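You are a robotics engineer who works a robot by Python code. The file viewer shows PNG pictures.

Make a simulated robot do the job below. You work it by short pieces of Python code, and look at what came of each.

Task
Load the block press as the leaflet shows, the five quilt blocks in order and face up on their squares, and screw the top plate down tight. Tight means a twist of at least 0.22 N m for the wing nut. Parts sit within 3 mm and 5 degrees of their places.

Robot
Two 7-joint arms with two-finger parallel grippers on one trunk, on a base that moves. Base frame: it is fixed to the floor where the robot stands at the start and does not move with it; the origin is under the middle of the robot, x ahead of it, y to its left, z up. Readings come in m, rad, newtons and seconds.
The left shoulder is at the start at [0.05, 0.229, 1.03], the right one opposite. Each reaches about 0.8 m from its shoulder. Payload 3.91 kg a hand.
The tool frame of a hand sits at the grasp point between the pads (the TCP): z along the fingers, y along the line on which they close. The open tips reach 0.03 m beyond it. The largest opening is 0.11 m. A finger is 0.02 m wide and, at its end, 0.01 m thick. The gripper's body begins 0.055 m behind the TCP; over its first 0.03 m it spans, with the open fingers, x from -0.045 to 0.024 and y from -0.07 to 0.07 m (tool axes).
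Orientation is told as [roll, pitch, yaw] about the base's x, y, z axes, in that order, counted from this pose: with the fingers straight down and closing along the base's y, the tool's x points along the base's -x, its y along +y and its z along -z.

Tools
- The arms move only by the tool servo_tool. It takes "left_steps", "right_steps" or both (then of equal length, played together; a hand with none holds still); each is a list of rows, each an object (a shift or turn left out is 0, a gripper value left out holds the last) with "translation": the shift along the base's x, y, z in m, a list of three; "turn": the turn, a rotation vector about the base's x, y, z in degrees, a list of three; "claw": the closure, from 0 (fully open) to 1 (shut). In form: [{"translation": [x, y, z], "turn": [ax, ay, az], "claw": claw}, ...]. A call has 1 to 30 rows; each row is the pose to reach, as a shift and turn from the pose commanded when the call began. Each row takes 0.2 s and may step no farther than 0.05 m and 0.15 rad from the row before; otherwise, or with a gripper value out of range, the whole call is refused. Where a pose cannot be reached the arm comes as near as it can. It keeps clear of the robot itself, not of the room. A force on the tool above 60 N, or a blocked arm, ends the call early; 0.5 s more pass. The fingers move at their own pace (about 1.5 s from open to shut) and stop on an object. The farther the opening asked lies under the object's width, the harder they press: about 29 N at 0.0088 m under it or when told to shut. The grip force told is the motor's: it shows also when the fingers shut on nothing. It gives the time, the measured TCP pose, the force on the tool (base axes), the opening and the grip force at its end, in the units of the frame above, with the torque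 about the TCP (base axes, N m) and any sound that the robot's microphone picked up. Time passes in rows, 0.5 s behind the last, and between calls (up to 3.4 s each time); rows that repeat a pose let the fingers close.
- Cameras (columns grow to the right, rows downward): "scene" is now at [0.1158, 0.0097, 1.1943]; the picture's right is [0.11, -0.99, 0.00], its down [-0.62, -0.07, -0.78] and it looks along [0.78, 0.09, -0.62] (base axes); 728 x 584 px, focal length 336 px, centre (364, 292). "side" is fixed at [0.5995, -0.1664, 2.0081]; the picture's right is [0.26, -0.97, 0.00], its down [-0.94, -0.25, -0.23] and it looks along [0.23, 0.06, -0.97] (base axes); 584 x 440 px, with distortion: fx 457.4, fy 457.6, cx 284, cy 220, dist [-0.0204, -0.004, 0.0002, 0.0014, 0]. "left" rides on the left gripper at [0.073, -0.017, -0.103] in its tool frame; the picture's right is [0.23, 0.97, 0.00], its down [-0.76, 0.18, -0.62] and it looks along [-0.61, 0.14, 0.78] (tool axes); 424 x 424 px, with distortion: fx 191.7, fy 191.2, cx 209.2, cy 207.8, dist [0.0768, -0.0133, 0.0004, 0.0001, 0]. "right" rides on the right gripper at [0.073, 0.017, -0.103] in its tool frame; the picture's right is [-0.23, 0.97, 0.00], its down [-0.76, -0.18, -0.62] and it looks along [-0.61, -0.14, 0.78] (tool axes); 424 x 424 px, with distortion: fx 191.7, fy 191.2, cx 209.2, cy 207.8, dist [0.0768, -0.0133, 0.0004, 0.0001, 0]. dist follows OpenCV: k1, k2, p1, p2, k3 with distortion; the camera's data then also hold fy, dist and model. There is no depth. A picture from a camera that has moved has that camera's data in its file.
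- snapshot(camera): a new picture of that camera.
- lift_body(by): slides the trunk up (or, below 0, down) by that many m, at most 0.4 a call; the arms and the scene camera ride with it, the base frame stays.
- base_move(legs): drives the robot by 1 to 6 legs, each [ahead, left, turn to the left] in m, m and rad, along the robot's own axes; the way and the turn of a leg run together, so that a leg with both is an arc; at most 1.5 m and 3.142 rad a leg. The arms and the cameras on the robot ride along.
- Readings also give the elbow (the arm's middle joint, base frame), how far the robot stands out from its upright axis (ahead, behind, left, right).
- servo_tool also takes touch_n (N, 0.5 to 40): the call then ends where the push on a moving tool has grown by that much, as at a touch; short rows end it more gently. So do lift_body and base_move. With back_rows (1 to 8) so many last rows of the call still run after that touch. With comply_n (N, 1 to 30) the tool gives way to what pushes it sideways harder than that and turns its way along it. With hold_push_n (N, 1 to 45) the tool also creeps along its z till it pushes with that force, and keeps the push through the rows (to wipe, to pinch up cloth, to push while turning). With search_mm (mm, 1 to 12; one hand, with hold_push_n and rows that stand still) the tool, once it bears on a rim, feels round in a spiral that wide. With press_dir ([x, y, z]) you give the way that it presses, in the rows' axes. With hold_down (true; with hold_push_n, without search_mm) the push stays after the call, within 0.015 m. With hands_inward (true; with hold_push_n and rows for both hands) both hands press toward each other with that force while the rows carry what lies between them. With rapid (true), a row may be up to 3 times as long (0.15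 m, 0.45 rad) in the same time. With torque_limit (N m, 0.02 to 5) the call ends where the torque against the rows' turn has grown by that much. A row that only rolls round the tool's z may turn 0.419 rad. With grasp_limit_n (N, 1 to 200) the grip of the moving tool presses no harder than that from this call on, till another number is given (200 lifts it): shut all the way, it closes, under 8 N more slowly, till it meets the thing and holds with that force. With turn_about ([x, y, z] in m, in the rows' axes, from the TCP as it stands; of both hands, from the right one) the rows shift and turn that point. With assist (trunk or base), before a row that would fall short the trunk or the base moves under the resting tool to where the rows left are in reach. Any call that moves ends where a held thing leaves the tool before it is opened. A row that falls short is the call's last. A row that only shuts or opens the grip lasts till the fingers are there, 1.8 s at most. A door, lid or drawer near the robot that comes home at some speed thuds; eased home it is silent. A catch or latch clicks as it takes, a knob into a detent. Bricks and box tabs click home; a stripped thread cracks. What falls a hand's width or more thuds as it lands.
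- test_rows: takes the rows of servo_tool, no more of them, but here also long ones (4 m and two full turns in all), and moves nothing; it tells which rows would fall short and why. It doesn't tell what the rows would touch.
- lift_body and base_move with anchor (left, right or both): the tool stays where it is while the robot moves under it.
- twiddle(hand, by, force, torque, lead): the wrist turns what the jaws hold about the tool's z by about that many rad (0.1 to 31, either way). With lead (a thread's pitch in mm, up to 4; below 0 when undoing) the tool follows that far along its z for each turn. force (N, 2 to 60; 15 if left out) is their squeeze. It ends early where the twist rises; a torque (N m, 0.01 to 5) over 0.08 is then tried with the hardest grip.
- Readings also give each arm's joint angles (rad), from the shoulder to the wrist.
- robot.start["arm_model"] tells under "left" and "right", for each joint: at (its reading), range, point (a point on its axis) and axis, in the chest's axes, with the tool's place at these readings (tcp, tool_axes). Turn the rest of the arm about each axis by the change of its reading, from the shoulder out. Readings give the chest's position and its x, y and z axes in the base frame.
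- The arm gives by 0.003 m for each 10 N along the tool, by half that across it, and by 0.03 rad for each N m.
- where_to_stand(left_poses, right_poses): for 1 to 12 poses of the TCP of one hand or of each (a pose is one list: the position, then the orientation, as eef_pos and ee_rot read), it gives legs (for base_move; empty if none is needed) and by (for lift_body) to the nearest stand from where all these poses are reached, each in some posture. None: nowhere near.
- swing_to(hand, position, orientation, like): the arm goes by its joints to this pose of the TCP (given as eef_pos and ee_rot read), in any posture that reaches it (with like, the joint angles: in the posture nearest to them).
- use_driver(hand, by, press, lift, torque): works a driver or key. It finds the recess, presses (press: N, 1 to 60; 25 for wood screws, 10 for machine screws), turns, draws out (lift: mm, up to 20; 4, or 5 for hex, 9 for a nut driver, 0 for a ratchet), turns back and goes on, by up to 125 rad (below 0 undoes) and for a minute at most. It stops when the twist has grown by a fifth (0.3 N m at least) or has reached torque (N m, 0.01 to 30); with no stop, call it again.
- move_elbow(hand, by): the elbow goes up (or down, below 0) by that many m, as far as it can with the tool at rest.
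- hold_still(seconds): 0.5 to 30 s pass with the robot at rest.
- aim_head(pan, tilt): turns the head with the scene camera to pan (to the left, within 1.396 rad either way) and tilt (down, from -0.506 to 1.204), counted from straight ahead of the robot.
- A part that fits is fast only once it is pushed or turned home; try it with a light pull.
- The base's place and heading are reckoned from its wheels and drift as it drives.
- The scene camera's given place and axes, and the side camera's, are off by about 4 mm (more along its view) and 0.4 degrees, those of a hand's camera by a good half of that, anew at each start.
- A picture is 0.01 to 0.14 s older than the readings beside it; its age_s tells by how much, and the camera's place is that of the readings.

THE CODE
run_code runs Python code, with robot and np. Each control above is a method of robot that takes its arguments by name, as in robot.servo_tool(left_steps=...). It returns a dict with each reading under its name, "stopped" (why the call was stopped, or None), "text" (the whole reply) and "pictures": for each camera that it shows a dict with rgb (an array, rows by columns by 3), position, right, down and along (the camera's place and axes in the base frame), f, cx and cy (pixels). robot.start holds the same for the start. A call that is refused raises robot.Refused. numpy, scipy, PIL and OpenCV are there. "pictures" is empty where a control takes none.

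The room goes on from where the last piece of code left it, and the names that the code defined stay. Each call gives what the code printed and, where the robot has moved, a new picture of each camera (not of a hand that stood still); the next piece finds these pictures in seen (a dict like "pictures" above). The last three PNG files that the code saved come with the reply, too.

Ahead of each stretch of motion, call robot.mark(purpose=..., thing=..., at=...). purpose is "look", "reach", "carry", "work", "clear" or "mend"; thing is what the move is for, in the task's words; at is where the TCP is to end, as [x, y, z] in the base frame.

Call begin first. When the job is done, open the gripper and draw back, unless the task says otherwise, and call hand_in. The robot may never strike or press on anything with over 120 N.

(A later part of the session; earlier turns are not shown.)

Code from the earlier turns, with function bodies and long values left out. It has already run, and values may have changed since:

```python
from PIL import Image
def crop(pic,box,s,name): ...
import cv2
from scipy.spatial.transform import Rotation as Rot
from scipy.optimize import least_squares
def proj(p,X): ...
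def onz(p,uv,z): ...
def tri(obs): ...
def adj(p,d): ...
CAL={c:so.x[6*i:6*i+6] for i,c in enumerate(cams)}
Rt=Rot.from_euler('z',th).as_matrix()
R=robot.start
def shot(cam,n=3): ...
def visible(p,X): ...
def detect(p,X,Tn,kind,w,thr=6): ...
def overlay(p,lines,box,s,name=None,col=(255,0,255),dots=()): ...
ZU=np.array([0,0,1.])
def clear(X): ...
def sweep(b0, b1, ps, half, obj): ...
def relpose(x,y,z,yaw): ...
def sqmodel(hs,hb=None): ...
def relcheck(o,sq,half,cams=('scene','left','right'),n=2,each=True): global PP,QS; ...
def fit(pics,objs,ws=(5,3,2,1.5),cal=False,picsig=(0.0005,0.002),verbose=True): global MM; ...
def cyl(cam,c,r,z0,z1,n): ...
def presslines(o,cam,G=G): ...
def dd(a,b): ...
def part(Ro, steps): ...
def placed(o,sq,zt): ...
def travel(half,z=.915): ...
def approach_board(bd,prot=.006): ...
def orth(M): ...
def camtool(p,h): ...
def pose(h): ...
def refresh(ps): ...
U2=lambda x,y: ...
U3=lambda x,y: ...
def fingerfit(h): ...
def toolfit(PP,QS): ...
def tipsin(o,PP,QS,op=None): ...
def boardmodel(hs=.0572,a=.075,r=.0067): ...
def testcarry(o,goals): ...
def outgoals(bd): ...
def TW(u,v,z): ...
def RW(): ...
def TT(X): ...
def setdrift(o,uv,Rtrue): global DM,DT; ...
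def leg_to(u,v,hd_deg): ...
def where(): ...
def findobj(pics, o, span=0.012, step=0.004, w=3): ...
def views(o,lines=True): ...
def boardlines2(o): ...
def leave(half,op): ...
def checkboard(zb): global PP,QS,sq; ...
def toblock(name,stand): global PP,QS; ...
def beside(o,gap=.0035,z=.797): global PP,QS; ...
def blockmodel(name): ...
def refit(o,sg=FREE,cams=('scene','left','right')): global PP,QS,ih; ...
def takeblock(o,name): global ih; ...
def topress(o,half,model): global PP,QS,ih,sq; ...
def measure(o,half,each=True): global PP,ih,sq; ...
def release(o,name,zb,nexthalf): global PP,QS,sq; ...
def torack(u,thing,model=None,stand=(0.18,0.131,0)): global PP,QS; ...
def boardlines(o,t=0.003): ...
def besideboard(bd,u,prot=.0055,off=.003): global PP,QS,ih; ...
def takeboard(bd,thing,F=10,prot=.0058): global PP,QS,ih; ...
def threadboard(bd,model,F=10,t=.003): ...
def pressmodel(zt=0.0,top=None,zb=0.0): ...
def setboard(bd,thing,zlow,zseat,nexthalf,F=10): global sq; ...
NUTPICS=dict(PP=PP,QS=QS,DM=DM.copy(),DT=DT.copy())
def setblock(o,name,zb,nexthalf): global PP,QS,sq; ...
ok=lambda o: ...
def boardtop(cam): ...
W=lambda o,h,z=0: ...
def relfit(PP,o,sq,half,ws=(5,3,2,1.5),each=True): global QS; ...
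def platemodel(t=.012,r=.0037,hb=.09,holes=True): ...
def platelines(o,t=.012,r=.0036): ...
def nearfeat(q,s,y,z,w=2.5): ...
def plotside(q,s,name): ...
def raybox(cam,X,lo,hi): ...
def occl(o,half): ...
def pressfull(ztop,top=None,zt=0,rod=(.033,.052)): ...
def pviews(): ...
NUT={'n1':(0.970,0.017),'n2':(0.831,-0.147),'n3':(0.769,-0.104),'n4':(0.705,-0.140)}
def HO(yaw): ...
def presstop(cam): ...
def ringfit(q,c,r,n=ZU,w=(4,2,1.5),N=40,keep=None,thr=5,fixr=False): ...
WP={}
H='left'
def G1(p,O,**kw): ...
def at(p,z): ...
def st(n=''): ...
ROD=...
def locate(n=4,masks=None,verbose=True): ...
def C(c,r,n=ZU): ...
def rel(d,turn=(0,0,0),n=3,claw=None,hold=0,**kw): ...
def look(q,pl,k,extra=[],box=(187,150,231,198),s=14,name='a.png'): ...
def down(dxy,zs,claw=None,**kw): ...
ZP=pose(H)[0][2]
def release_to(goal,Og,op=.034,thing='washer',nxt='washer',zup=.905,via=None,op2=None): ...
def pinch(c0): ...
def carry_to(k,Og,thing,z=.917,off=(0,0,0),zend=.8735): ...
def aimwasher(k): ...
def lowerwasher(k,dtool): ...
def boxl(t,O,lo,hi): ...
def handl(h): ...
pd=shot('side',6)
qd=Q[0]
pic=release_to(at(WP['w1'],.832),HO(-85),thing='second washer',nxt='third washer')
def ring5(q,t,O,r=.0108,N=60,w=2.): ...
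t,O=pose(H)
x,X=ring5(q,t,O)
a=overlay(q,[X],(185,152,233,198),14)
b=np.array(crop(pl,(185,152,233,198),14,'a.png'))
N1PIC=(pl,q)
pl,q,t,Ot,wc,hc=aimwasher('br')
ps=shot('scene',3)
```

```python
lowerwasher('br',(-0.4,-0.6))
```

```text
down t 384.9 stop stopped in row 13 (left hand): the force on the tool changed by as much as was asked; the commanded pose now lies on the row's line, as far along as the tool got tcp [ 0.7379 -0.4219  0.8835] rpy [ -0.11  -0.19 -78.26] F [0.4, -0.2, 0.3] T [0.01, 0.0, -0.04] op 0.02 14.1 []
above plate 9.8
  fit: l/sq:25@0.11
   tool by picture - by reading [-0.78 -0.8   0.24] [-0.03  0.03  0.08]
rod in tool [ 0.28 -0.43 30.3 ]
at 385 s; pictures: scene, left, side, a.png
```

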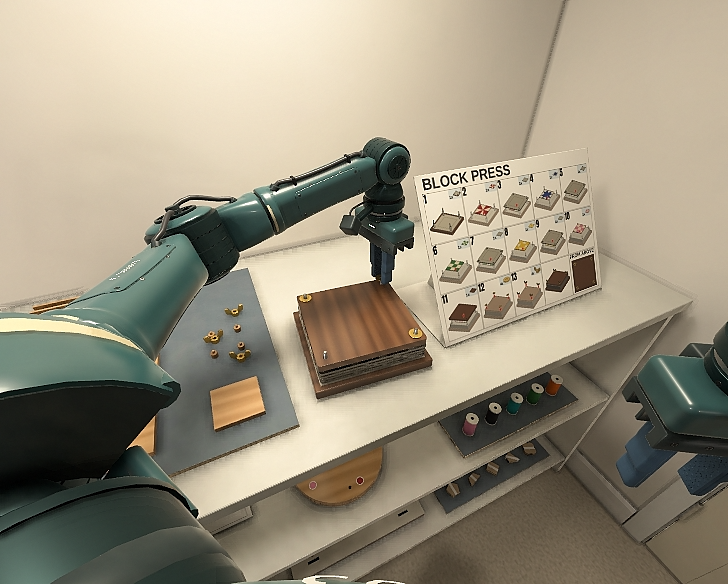

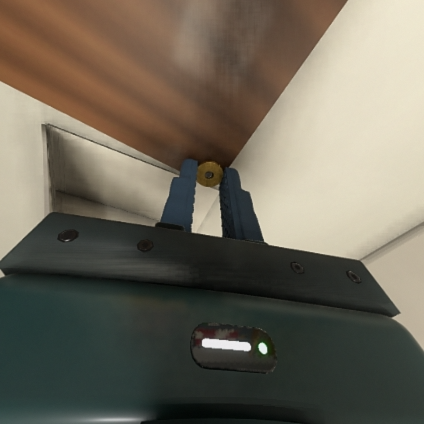

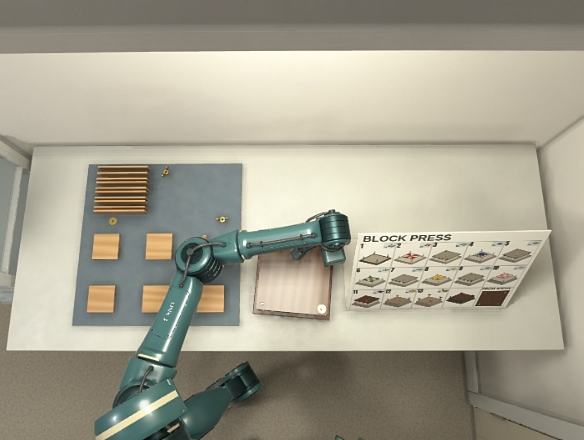

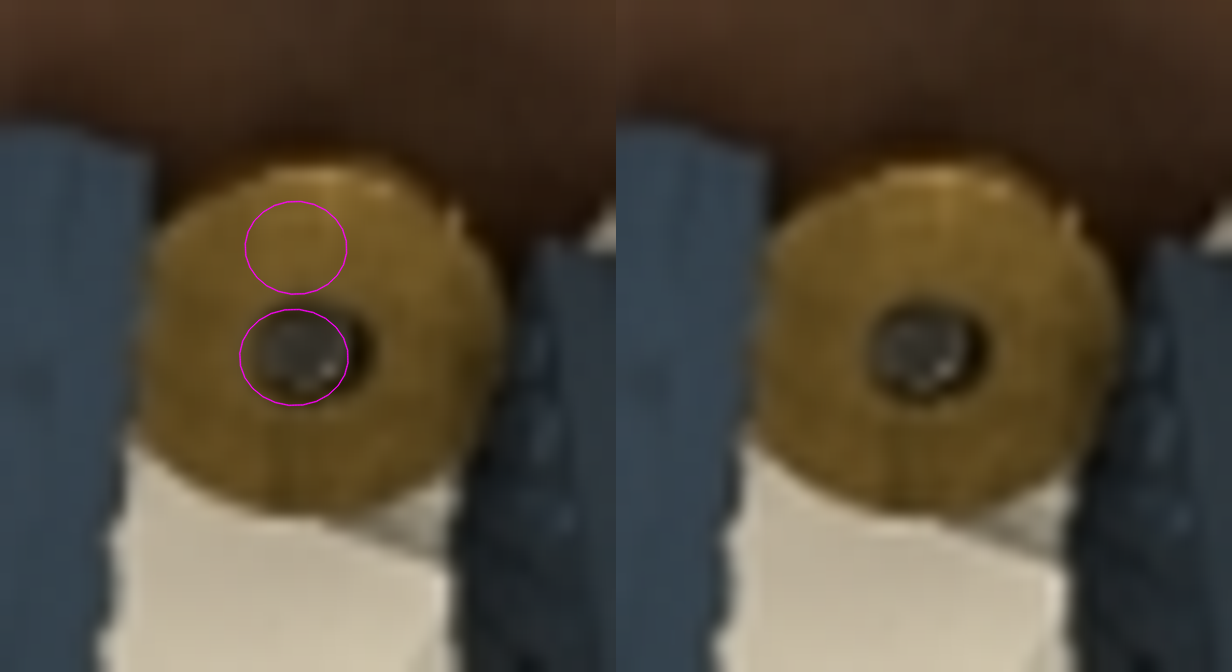

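```python
t,Ot=pose(H)
down(Ot@[-.0004,-.0007,0],np.r_[0,.001,.002,.0035,.005,.007,.009,.011,.013,.0145],touch_n=3); st('down'); print('above plate',round((pose(H)[0][2]-ZP)*1000,1))
pl,q,t,Ot=locate(6); print('rod in tool',((ROD['br']-t)@Ot*1000).round(2)); look(q,pl,'br')
```

```text
down t 387.5 stop stopped in row 10 (left hand): the force on the tool changed by as much as was asked; the commanded pose now lies on the row's line, as far along as the tool got tcp [ 0.7376 -0.4235  0.8737] rpy [ -0.06  -0.12 -78.29] F [1.2, 0.5, 0.8] T [-0.02, -0.04, -0.01] op 0.02 14.1 []
above plate -0.0
  fit: l/sq:26@0.09
   tool by picture - by reading [-1.3   0.33 -0.7 ] [-0.02  0.03  0.08]
rod in tool [ 0.55  0.47 19.59]
at 387 s; pictures: scene, left, side, a.png
```

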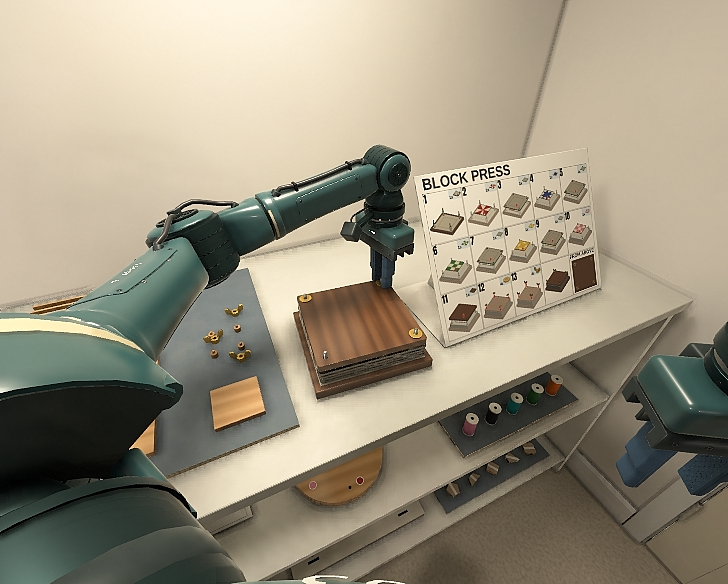

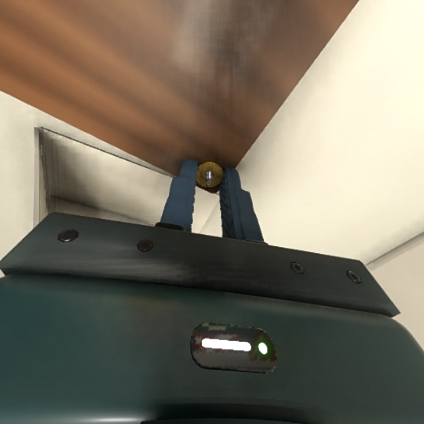

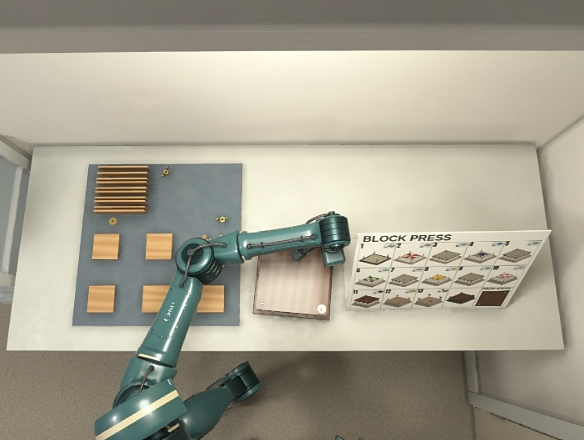

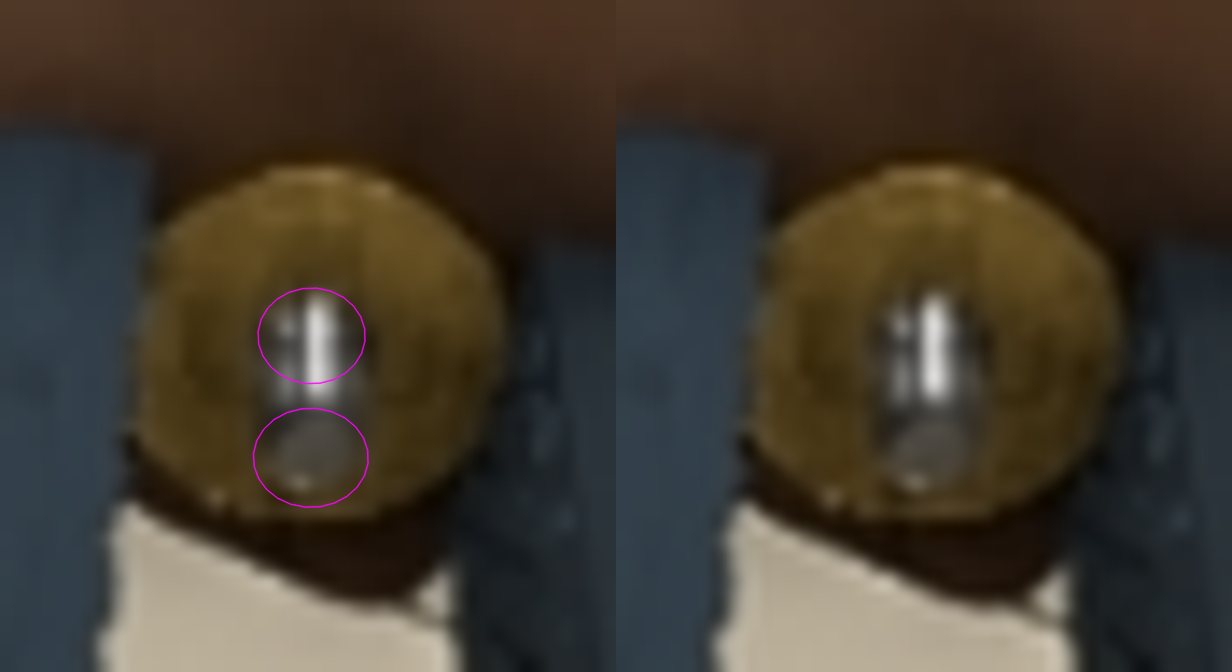

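```python
c=onz(qd,(113,220.8),.7885); c,r,n,e=ringfit(dict(qd,hands={}),c,.011,w=(2,1.5),fixr=True); print(TT(c),n,e); WP['w4']=c
pic=release_to(at(WP['w4'],.834),HO(-5),thing='third washer',nxt='fourth washer')
pl=shot(H,4); Image.fromarray(np.hstack([np.array(crop(pic,(170,125,250,205),8,'a.png')),np.array(crop(pl,(150,115,270,235),16/3,'a.png'))])).save('a.png')
```

```text
[0.8274 0.1557 0.7885] 40 0.40648516223288667
   miss left [-0.2  0.5 -0.7] [-0.08  0.2  -0.13]
over t 394.9 stop None tcp [0.8272 0.1562 0.8333] rpy [-0.12  0.18 -5.13] F [-0.3, 0.2, 0.7] T [-0.01, 0.0, 0.05] op 0.0341 0.0 []
at 395 s; pictures: scene, left, side, a.png
```

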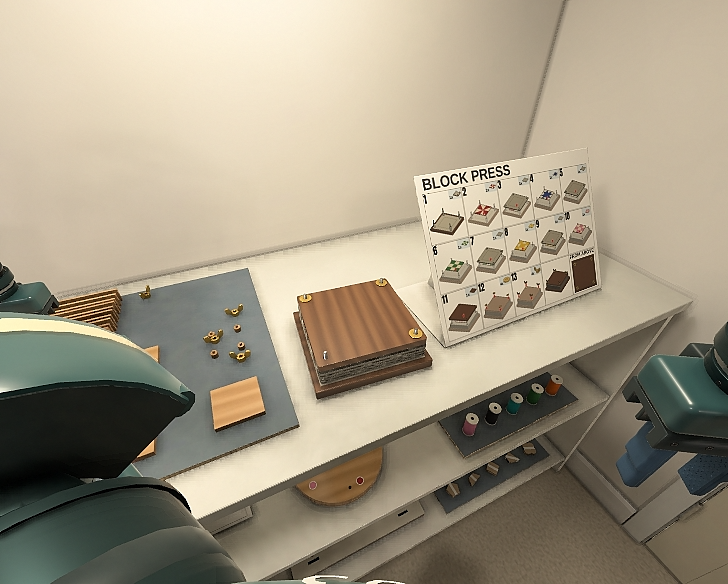

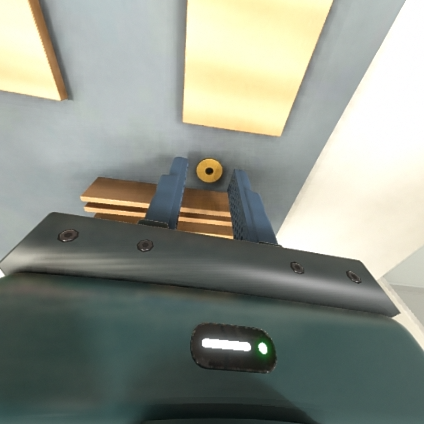

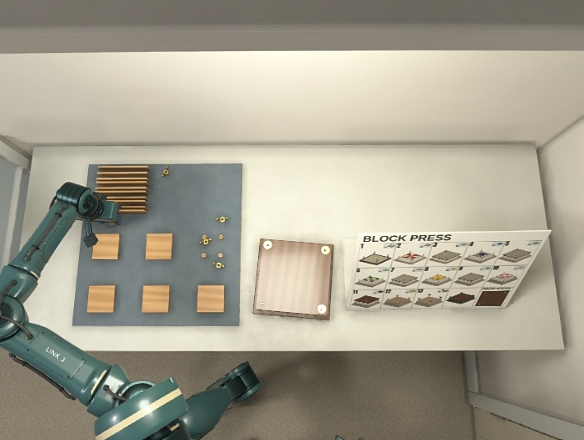

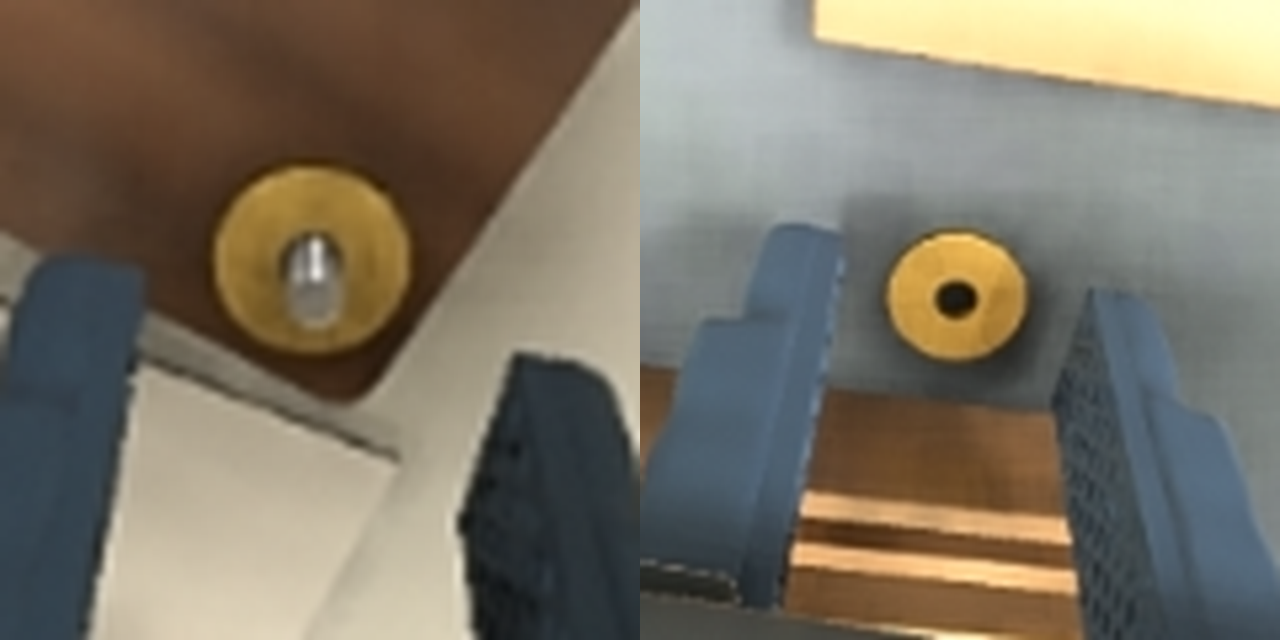

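```python
pl=shot(H,8); q=adj(pl,CAL[H]); t,O=pose(H)
c,r,n,e=ringfit(q,onz(q,(209.3,170.3),.7885),.0108,w=(4,2,1.5)); print(TT(c),r,n,e)
hc,r2,n2,e2=ringfit(q,c,.0033,w=(1.5,1.2),N=20); print((hc-c)*1000,r2)
X,er=tri([(q,proj(q,c)),(qd,proj(qd,WP['w4']))]); print(TT(X),er)
ims=[np.array(crop(pl,(180,145,240,205),11,'a.png')),np.array(crop(pd,(98,205,128,235),22,'a.png'))]
Image.fromarray(np.hstack(ims)).save('a.png')
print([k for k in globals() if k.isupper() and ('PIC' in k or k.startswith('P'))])
```

```text
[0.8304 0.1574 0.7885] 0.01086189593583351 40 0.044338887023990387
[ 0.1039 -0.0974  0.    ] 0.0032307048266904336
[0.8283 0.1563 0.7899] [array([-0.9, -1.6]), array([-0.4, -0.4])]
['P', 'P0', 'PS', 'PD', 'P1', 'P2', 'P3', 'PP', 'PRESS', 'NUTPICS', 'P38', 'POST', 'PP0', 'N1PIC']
at 395 s; pictures: a.png
```

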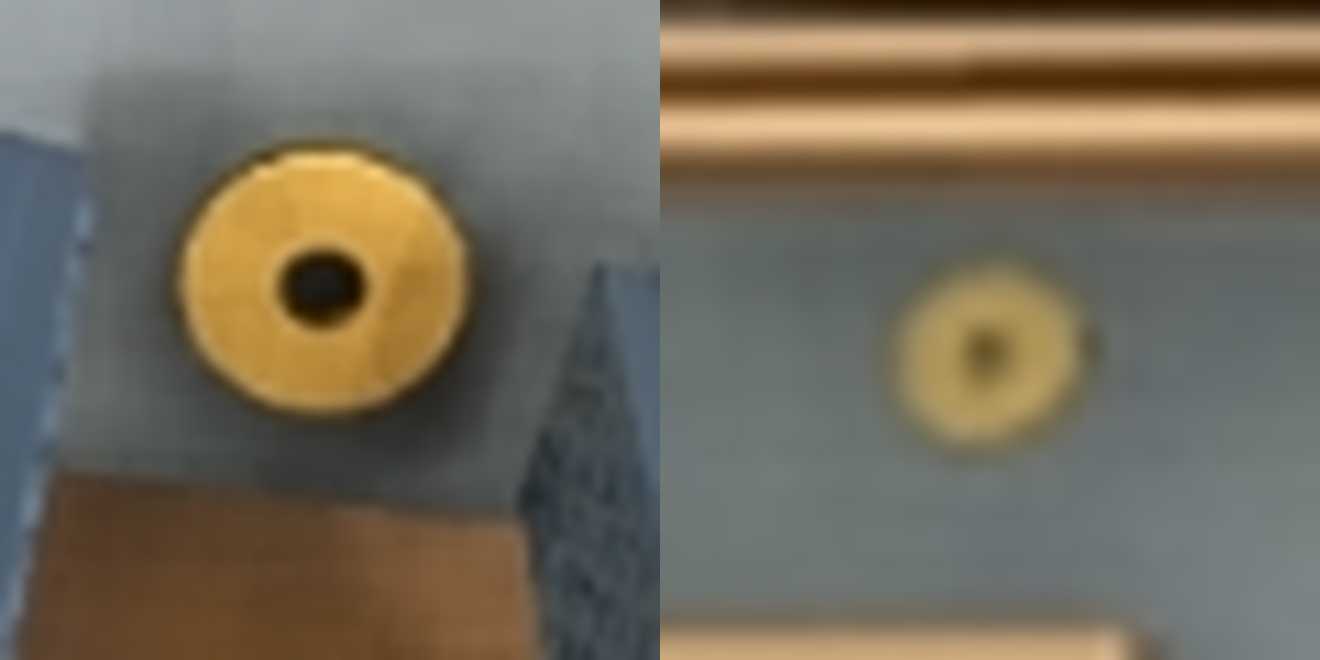

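```python
bar=TT(onz(q,np.array([(186.,187.4),(226.,191.8)]),.787)); print(bar)
assert bar[:,0].min()-TT(c)[0]>.016
pinch(c)
pl=shot(H,6); q=adj(pl,CAL[H]); t,O=pose(H); x,X=ring5(q,t,O)
assert .019<R['left_opening']<.0225 and np.abs(x[3:]).max()<.12
carry_to('fl',HO(-5),'fourth washer to front left post',z=.916)
pl,q,t,Ot,wc,hc=aimwasher('fl')
```

```text
[[0.8507 0.1391 0.787 ]
 [0.8505 0.1761 0.787 ]]
washer off [-3.27  1.54 14.82] 10.86 40 0.04
touch t 396.9 stop stopped in row 7 (left hand): the force on the tool changed by as much as was asked; the commanded pose now lies on the row's line, as far along as the tool got tcp [0.832  0.1563 0.8176] rpy [-0.16  0.14 -5.17] F [0.3, -0.3, -0.1] T [0.0, 0.01, -0.01] op 0.0341 0.1 []
shut t 398.0 stop None tcp [0.8301 0.1562 0.817 ] rpy [-0.03 -0.01 -5.05] F [0.3, -0.3, 3.5] T [-0.04, -0.01, 0.01] op 0.0208 13.6 []
centre [-1.45  0.65 31.94] tilt [ 0.9 -4.4] 51
   miss left [-0.6 -0.7  0.1] [ 0.06  0.03 -0.05]
hover t 404.1 stop None tcp [ 0.6005 -0.2601  0.9161] rpy [ 0.05  0.04 -5.05] F [0.7, 0.1, 0.5] T [0.0, 0.03, -0.05] op 0.0208 13.5 []
  fit: l/sq:96@0.16
   tool by picture - by reading [ 0.15  0.08 -1.13] [-0.06 -0.03  0.1 ]
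washer [ 0.34  0.18 29.2 ] 21 0.22 hole [ 0.87 -0.1  29.2 ] 2.95 19 0.09 rod [-0.39  0.69 61.88]
at 404 s; pictures: scene, left, side, a.png
```

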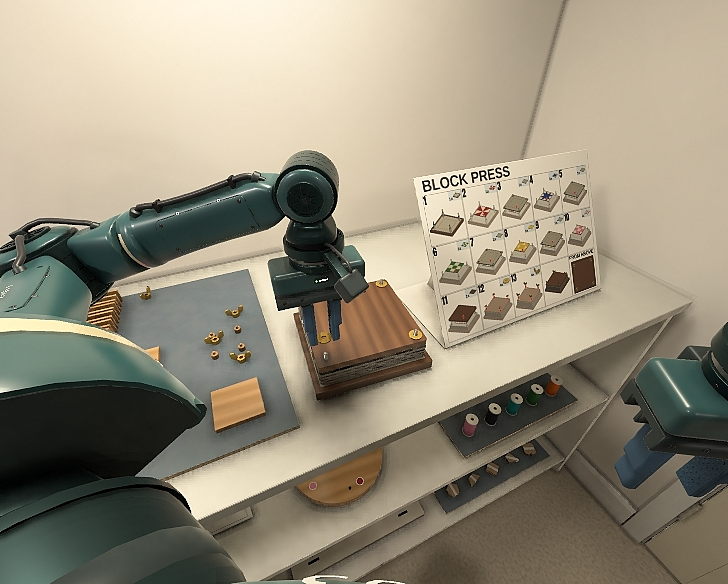

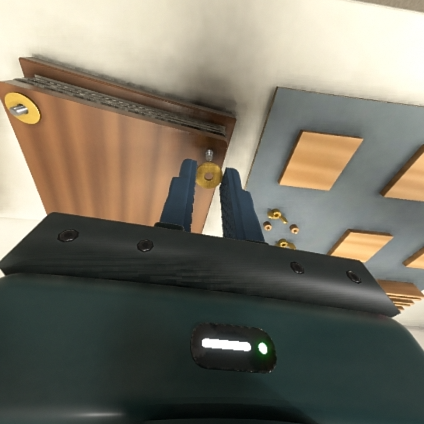

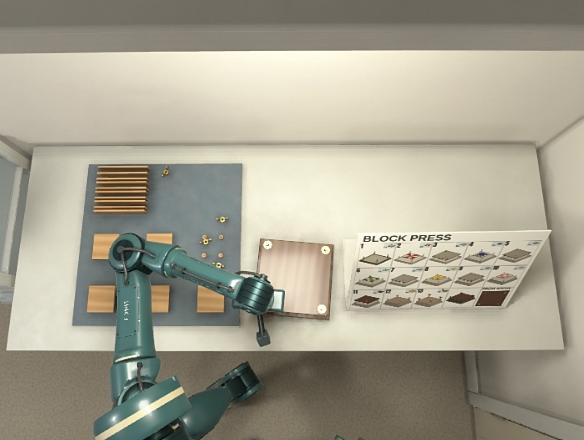

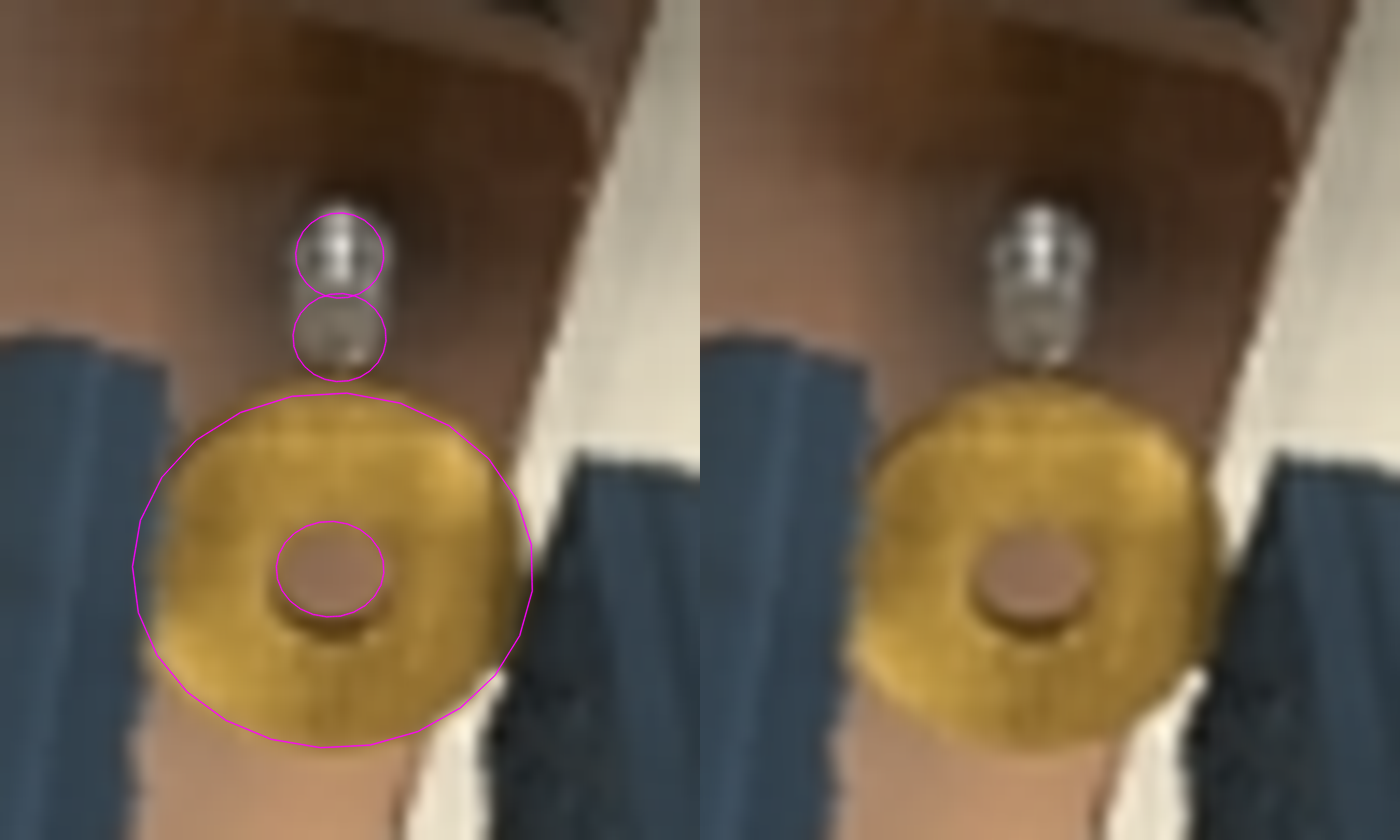

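```python
lowerwasher('fl',(-0.5,0.7))
```

```text
down t 408.1 stop stopped in row 17 (left hand): the force on the tool changed by as much as was asked; the commanded pose now lies on the row's line, as far along as the tool got tcp [ 0.6008 -0.2579  0.8735] rpy [ 0.    0.1  -5.04] F [-1.4, 0.0, 0.5] T [-0.04, 0.01, -0.01] op 0.0208 13.7 []
above plate -0.3
  fit: l/sq:45@0.15
   tool by picture - by reading [ 0.12 -1.1  -1.52] [ 0.01 -0.08  0.06]
rod in tool [-0.21 -0.35 18.88]
at 408 s; pictures: scene, left, side, a.png
```

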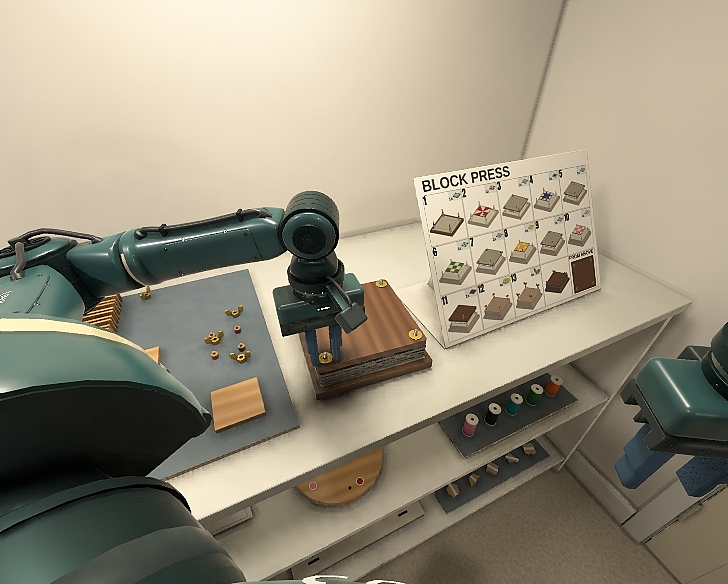

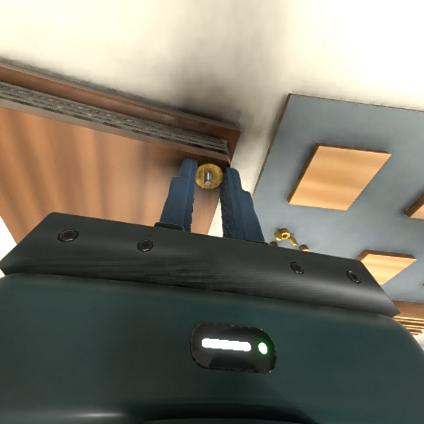

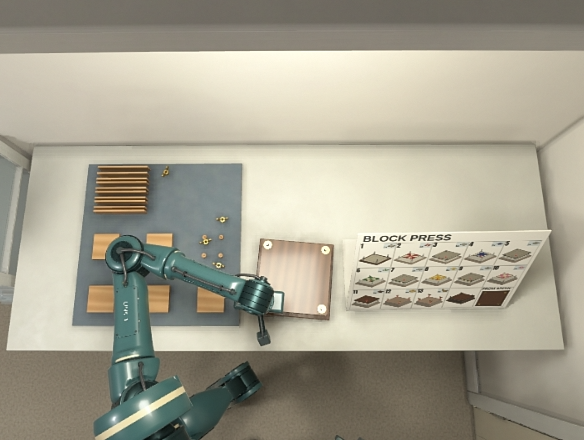

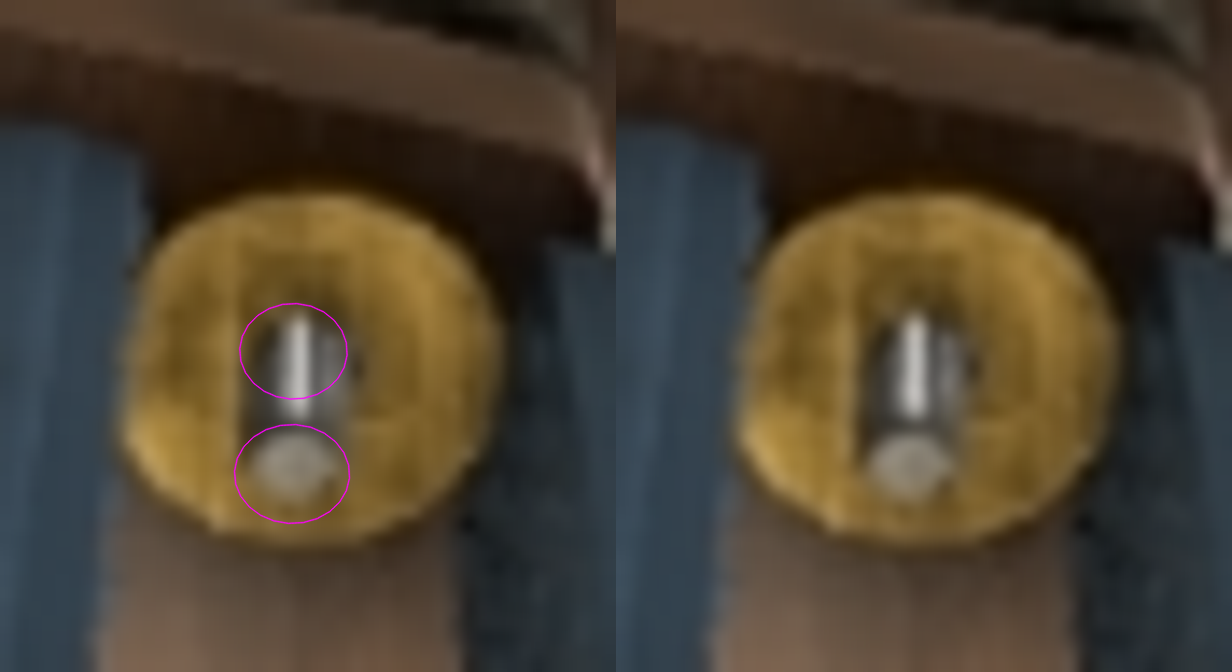

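```python
PPn,QSn,DMn,DTn=NUTPICS
TWn=lambda u,v,z: DMn@(Rt@np.array([u,v,z]))+DTn
ims=[]
for p,q in zip(PPn,QSn):
    for k in ('n2','n3','n4'):
        X=TWn(*NUT[k],.795); uv=proj(q,X); dist=np.linalg.norm(X-q['position'])
        print(p['cam'],k,uv.round(0),round(dist,3),visible(q,X[None])[0])
ps=shot('scene',8); qs=adj(ps,CAL['scene']); crop(ps,(195,290,265,375),11,'a.png')
for p,q in zip(PPn,QSn):
    if p['cam'] in('left','right'): ims.append(np.array(crop(p,(0,0,424,424),2,'b.png')))
Image.fromarray(np.hstack(ims)).save('b.png')
```

```text
Traceback (most recent call last):
  File "code115", line 7, in <module>
    X=TWn(*NUT[k],.795); uv=proj(q,X); dist=np.linalg.norm(X-q['position'])
  File "code115", line 3, in <lambda>
    TWn=lambda u,v,z: DMn@(Rt@np.array([u,v,z]))+DTn
                      ~~~^^~~~~~~~~~~~~~~~~~~~~~
numpy._core._exceptions._UFuncNoLoopError: ufunc 'matmul' did not contain a loop with signature matching types (dtype('<U2'), dtype('float64')) -> None
at 408 s; pictures: none, as the robot has not moved
```

```python
print(type(NUTPICS),list(NUTPICS))
PPn,QSn,DMn,DTn=[NUTPICS[k] for k in ('PP','QS','DM','DT')]
ims=[]
for p,q in zip(PPn,QSn):
    for k in ('n2','n3','n4'):
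        X=TWn(*NUT[k],.795); uv=proj(q,X); dist=np.linalg.norm(X-q['position'])
        print(p['cam'],k,uv.round(0),round(dist,3),visible(q,X[None])[0])
ps=shot('scene',8); qs=adj(ps,CAL['scene']); crop(ps,(195,290,265,375),11,'a.png')
for p,q in zip(PPn,QSn):
    if p['cam'] in('left','right'): ims.append(np.array(crop(p,(0,0,424,424),2,'b.png')))
Image.fromarray(np.hstack(ims)).save('b.png')
```

```text
<class 'dict'> ['PP', 'QS', 'DM', 'DT']
scene n2 [427. 297.] 0.69 True
scene n3 [410. 318.] 0.636 True
scene n4 [436. 342.] 0.597 True
left n2 [223. 308.] 0.352 False
left n3 [189. 292.] 0.302 False
left n4 [142. 298.] 0.335 False
right n2 [-2. 42.] 0.152 False
right n3 [167. 113.] 0.127 True
right n4 [287. -31.] 0.125 False
at 408 s; pictures: a.png, b.png
```

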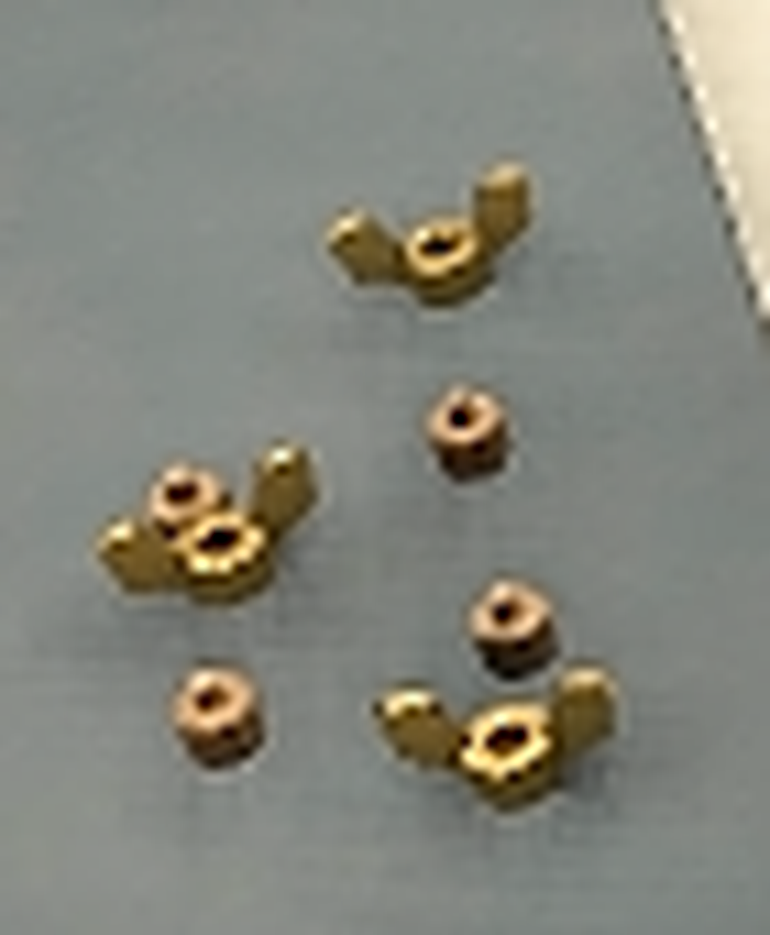

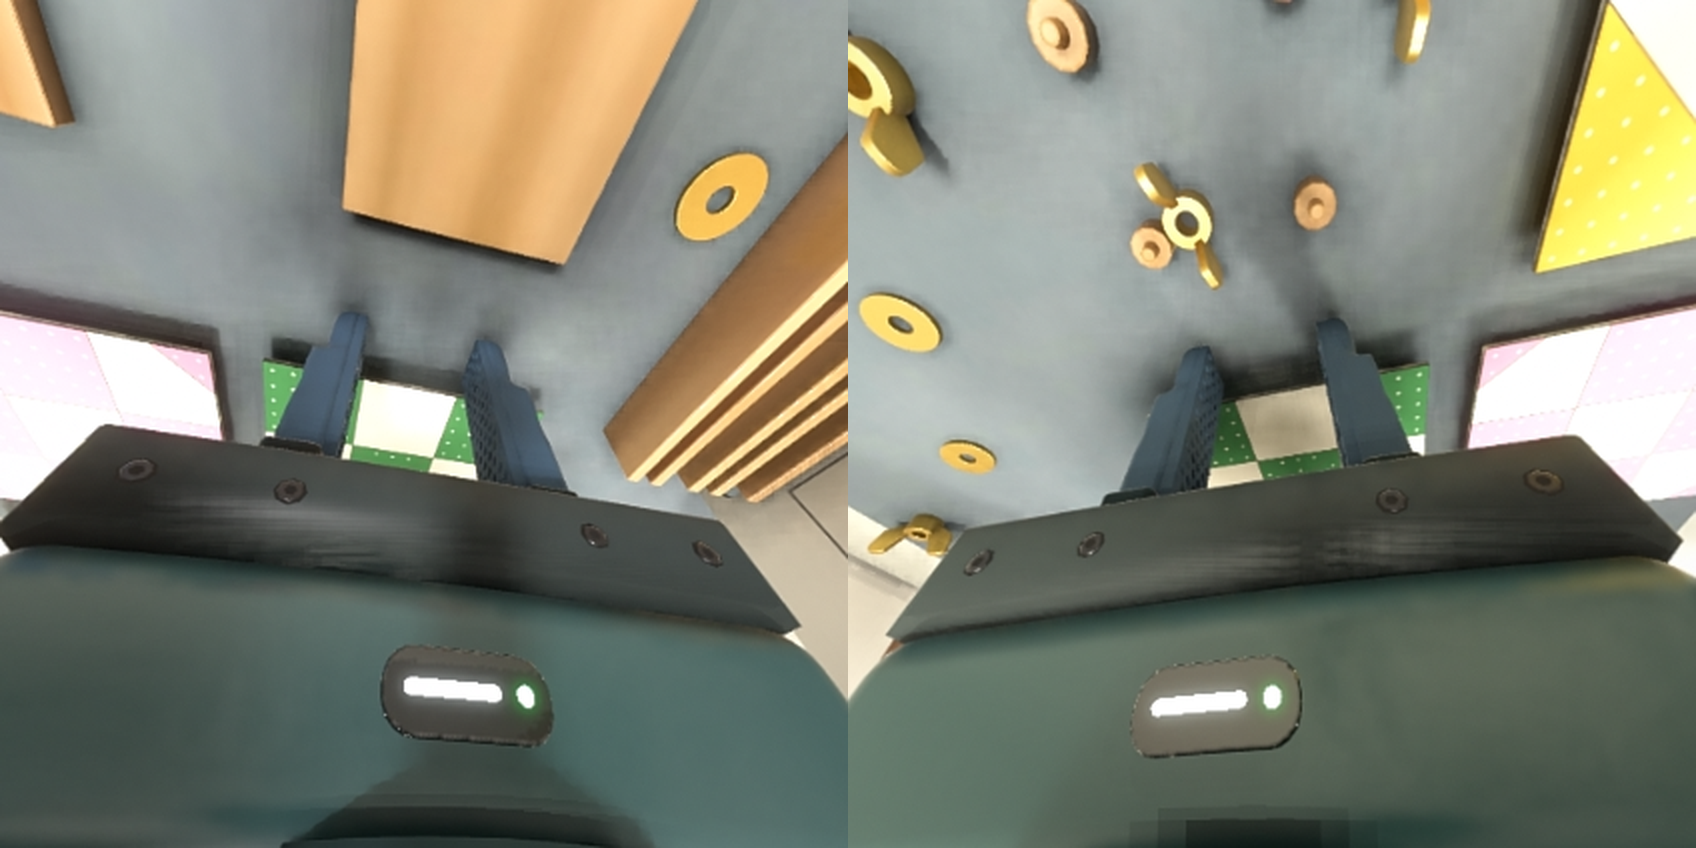

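```python
S=lambda x,y:(195+x/11-.5,290+y/11-.5)
for k,a,b,h in (('n2',(348,226),(505,178),(440,247)),('n3',(118,540),(283,458),(217,542)),('n4',(403,703),(588,681),(507,740))):
    A,B=TT(onz(qs,np.array([S(*a),S(*b)]),.8065)); Hh=TT(onz(qs,S(*h),.795)); d=A-B
    print(k,'mid',((A+B)/2).round(4),'hub',Hh.round(4),'span',round(np.linalg.norm(d)*1000,1),'yaw',round(np.degrees(np.arctan2(d[1],d[0]))-90,1))
for nm,xy in dict(p1=(467,412),p2=(186,488),p3=(512,608),p4=(217,696)).items(): print(nm,TT(onz(qs,S(*xy),.7965)).round(4))
p1,q1=N1PIC; S1=lambda x,y:(240+x/9-.5,5+y/9-.5)
for z in (.793,.795,.797):
    c,r,n,e=ringfit(dict(q1,hands={}),onz(q1,S1(314,435),z),.0075,w=(2,1.5)); hc,r2,n2,e2=ringfit(dict(q1,hands={}),c,.0033,w=(2,1.5)); print(z,TT(c).round(4),round(r*1000,2),n,round(e,2),round(r2*1000,2))
for z in (.803,.805,.807,.809):
    A,B=TT(onz(q1,np.array([S1(150,135),S1(530,690)]),z)); d=B-A; print(z,((A+B)/2).round(4),round(np.linalg.norm(d)*1000,1),round(np.degrees(np.arctan2(d[1],d[0])),1))
```

```text
n2 mid [ 0.8308 -0.1473  0.8065] hub [ 0.832  -0.1471  0.795 ] span 27.3 yaw 4.2
n3 mid [ 0.7686 -0.1038  0.8065] hub [ 0.7705 -0.1034  0.795 ] span 27.4 yaw 18.3
n4 mid [ 0.7053 -0.1407  0.8065] hub [ 0.7063 -0.14    0.795 ] span 27.3 yaw -15.4
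p1 [ 0.7835 -0.1452  0.7965]
p2 [ 0.7842 -0.1001  0.7965]
p3 [ 0.7332 -0.1451  0.7965]
p4 [ 0.7332 -0.1003  0.7965]
0.793 [0.9702 0.016  0.793 ] 6.98 38 0.03 3.35
0.795 [0.9697 0.0158 0.795 ] 6.86 38 0.02 3.29
0.797 [0.9692 0.0157 0.797 ] 6.75 38 0.02 3.24
0.803 [0.9696 0.0162 0.803 ] 32.1 -23.1
0.805 [0.9691 0.016  0.805 ] 31.5 -23.1
0.807 [0.9685 0.0159 0.807 ] 31.0 -23.1
0.809 [0.968  0.0157 0.809 ] 30.4 -23.1
at 408 s; pictures: none, as the robot has not moved
```

```python
NP={'n2':(TW(.8312,-.1472,.794),4.2),'n3':(TW(.7693,-.1036,.794),18.3),'n4':(TW(.7056,-.1404,.794),-15.4),'n1':(TW(.9698,.016,.794),-113.1)}
pic=release_to(at(NP['n2'][0],.843),HO(NP['n2'][1]),thing='fourth washer',nxt='first wing nut',op2=.046)
pl=shot(H,8); Image.fromarray(np.hstack([np.array(crop(pic,(170,125,250,205),8,'a.png')),np.array(crop(pl,(170,125,250,205),8,'a.png'))])).save('a.png')
```

```text
miss left [ 1.3 -0.2 -1.2] [0.03 0.27 0.05]
over t 412.5 stop None tcp [ 0.8325 -0.1473  0.8418] rpy [0.03 0.27 4.25] F [-0.3, 0.3, 0.3] T [0.0, 0.0, 0.01] op 0.0456 0.0 []
at 413 s; pictures: scene, left, side, a.png
```

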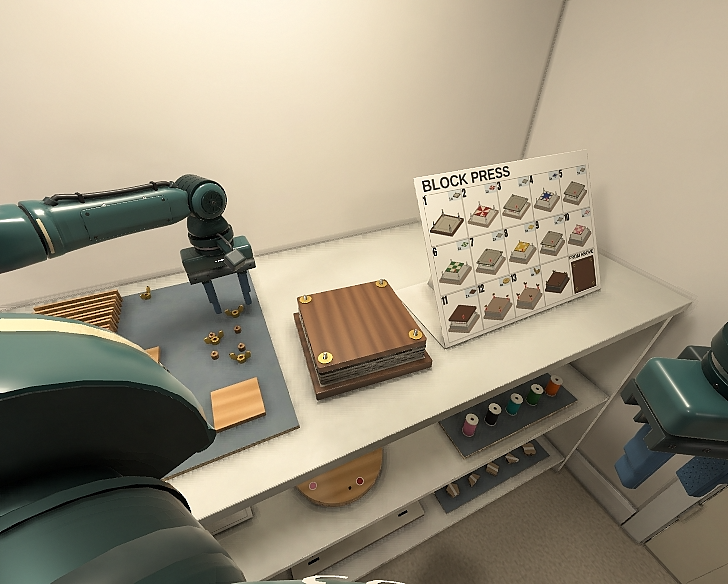

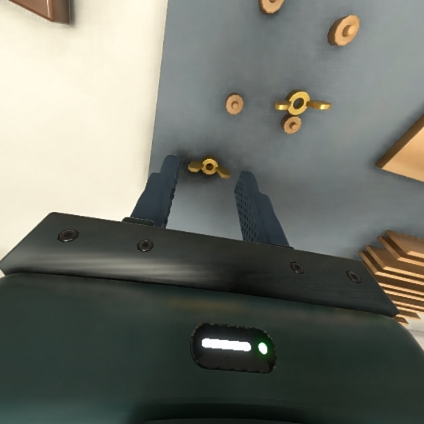

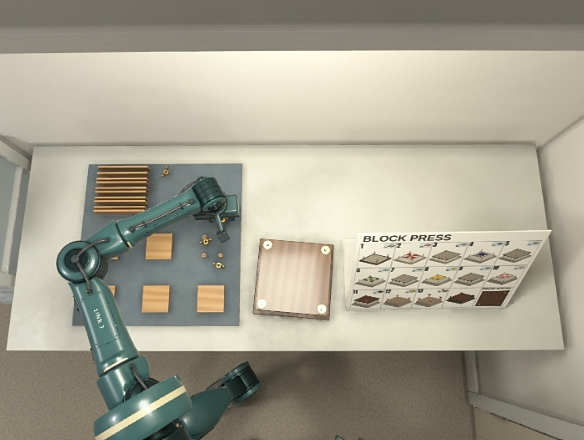

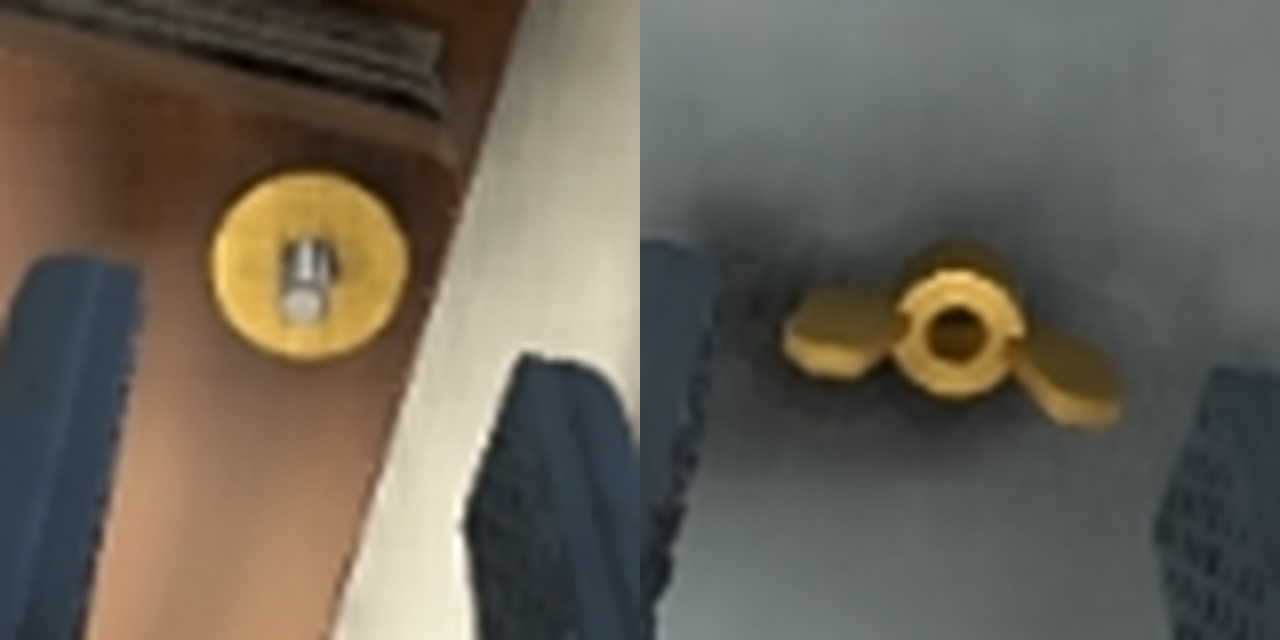

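```python
def hubfit(q,c0,n=ZU,w=(4,2,1.5)):
    q=dict(q,hands={}); c,r,k,e=ringfit(q,c0,.0069,n=n,w=w,fixr=True); hc,r2,k2,e2=ringfit(q,c,.0033,n=n,w=(1.5,1.2),N=24)
    c,r,k,e=ringfit(q,hc,.0069,n=n,w=(1.5,1.2))
    print('   hub r',round(r*1000,2),k,round(e,2),'hole r',round(r2*1000,2),k2,round(e2,2),'apart',round(np.linalg.norm(hc-c)*1000,2)); return (c+hc)/2
q=adj(pl,CAL[H]); t,O=pose(H); c=hubfit(q,onz(q,(209.3,166.3),.794)); print(((c-t)@O*1000).round(2),TT(c))
# picture laid onto the wings' plane, and from above
def planeview(q,c,e1,e2,h1=.022,h2=.016,res=.00005):
    a=np.arange(-h1,h1,res); b=np.arange(h2,-h2,-res); A,B=np.meshgrid(a,b); W=c+A.reshape(-1,1)*e1+B.reshape(-1,1)*e2
    uv=proj(q,W).astype(np.float32); im=cv2.remap(q['rgb'],uv[:,0].reshape(A.shape),uv[:,1].reshape(A.shape),cv2.INTER_CUBIC)
    for x in np.arange(-20,21,5):
        for y in np.arange(-15,16,5): cv2.circle(im,(int((x/1000+h1)/res),int((h2-y/1000)/res)),3 if x==0 or y==0 else 2,(0,255,255),-1)
    return im
Image.fromarray(np.vstack([planeview(q,c+O[:,0]*.0015,O[:,1],ZU),planeview(q,c+ZU*.010,O[:,1],O[:,0],h2=.01)])).save('a.png')
```

```text
hub r 7.02 33 0.05 hole r 3.22 24 0.03 apart 0.01
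[-0.88  1.1  47.76] [ 0.8331 -0.1461  0.794 ]
at 413 s; pictures: a.png
```

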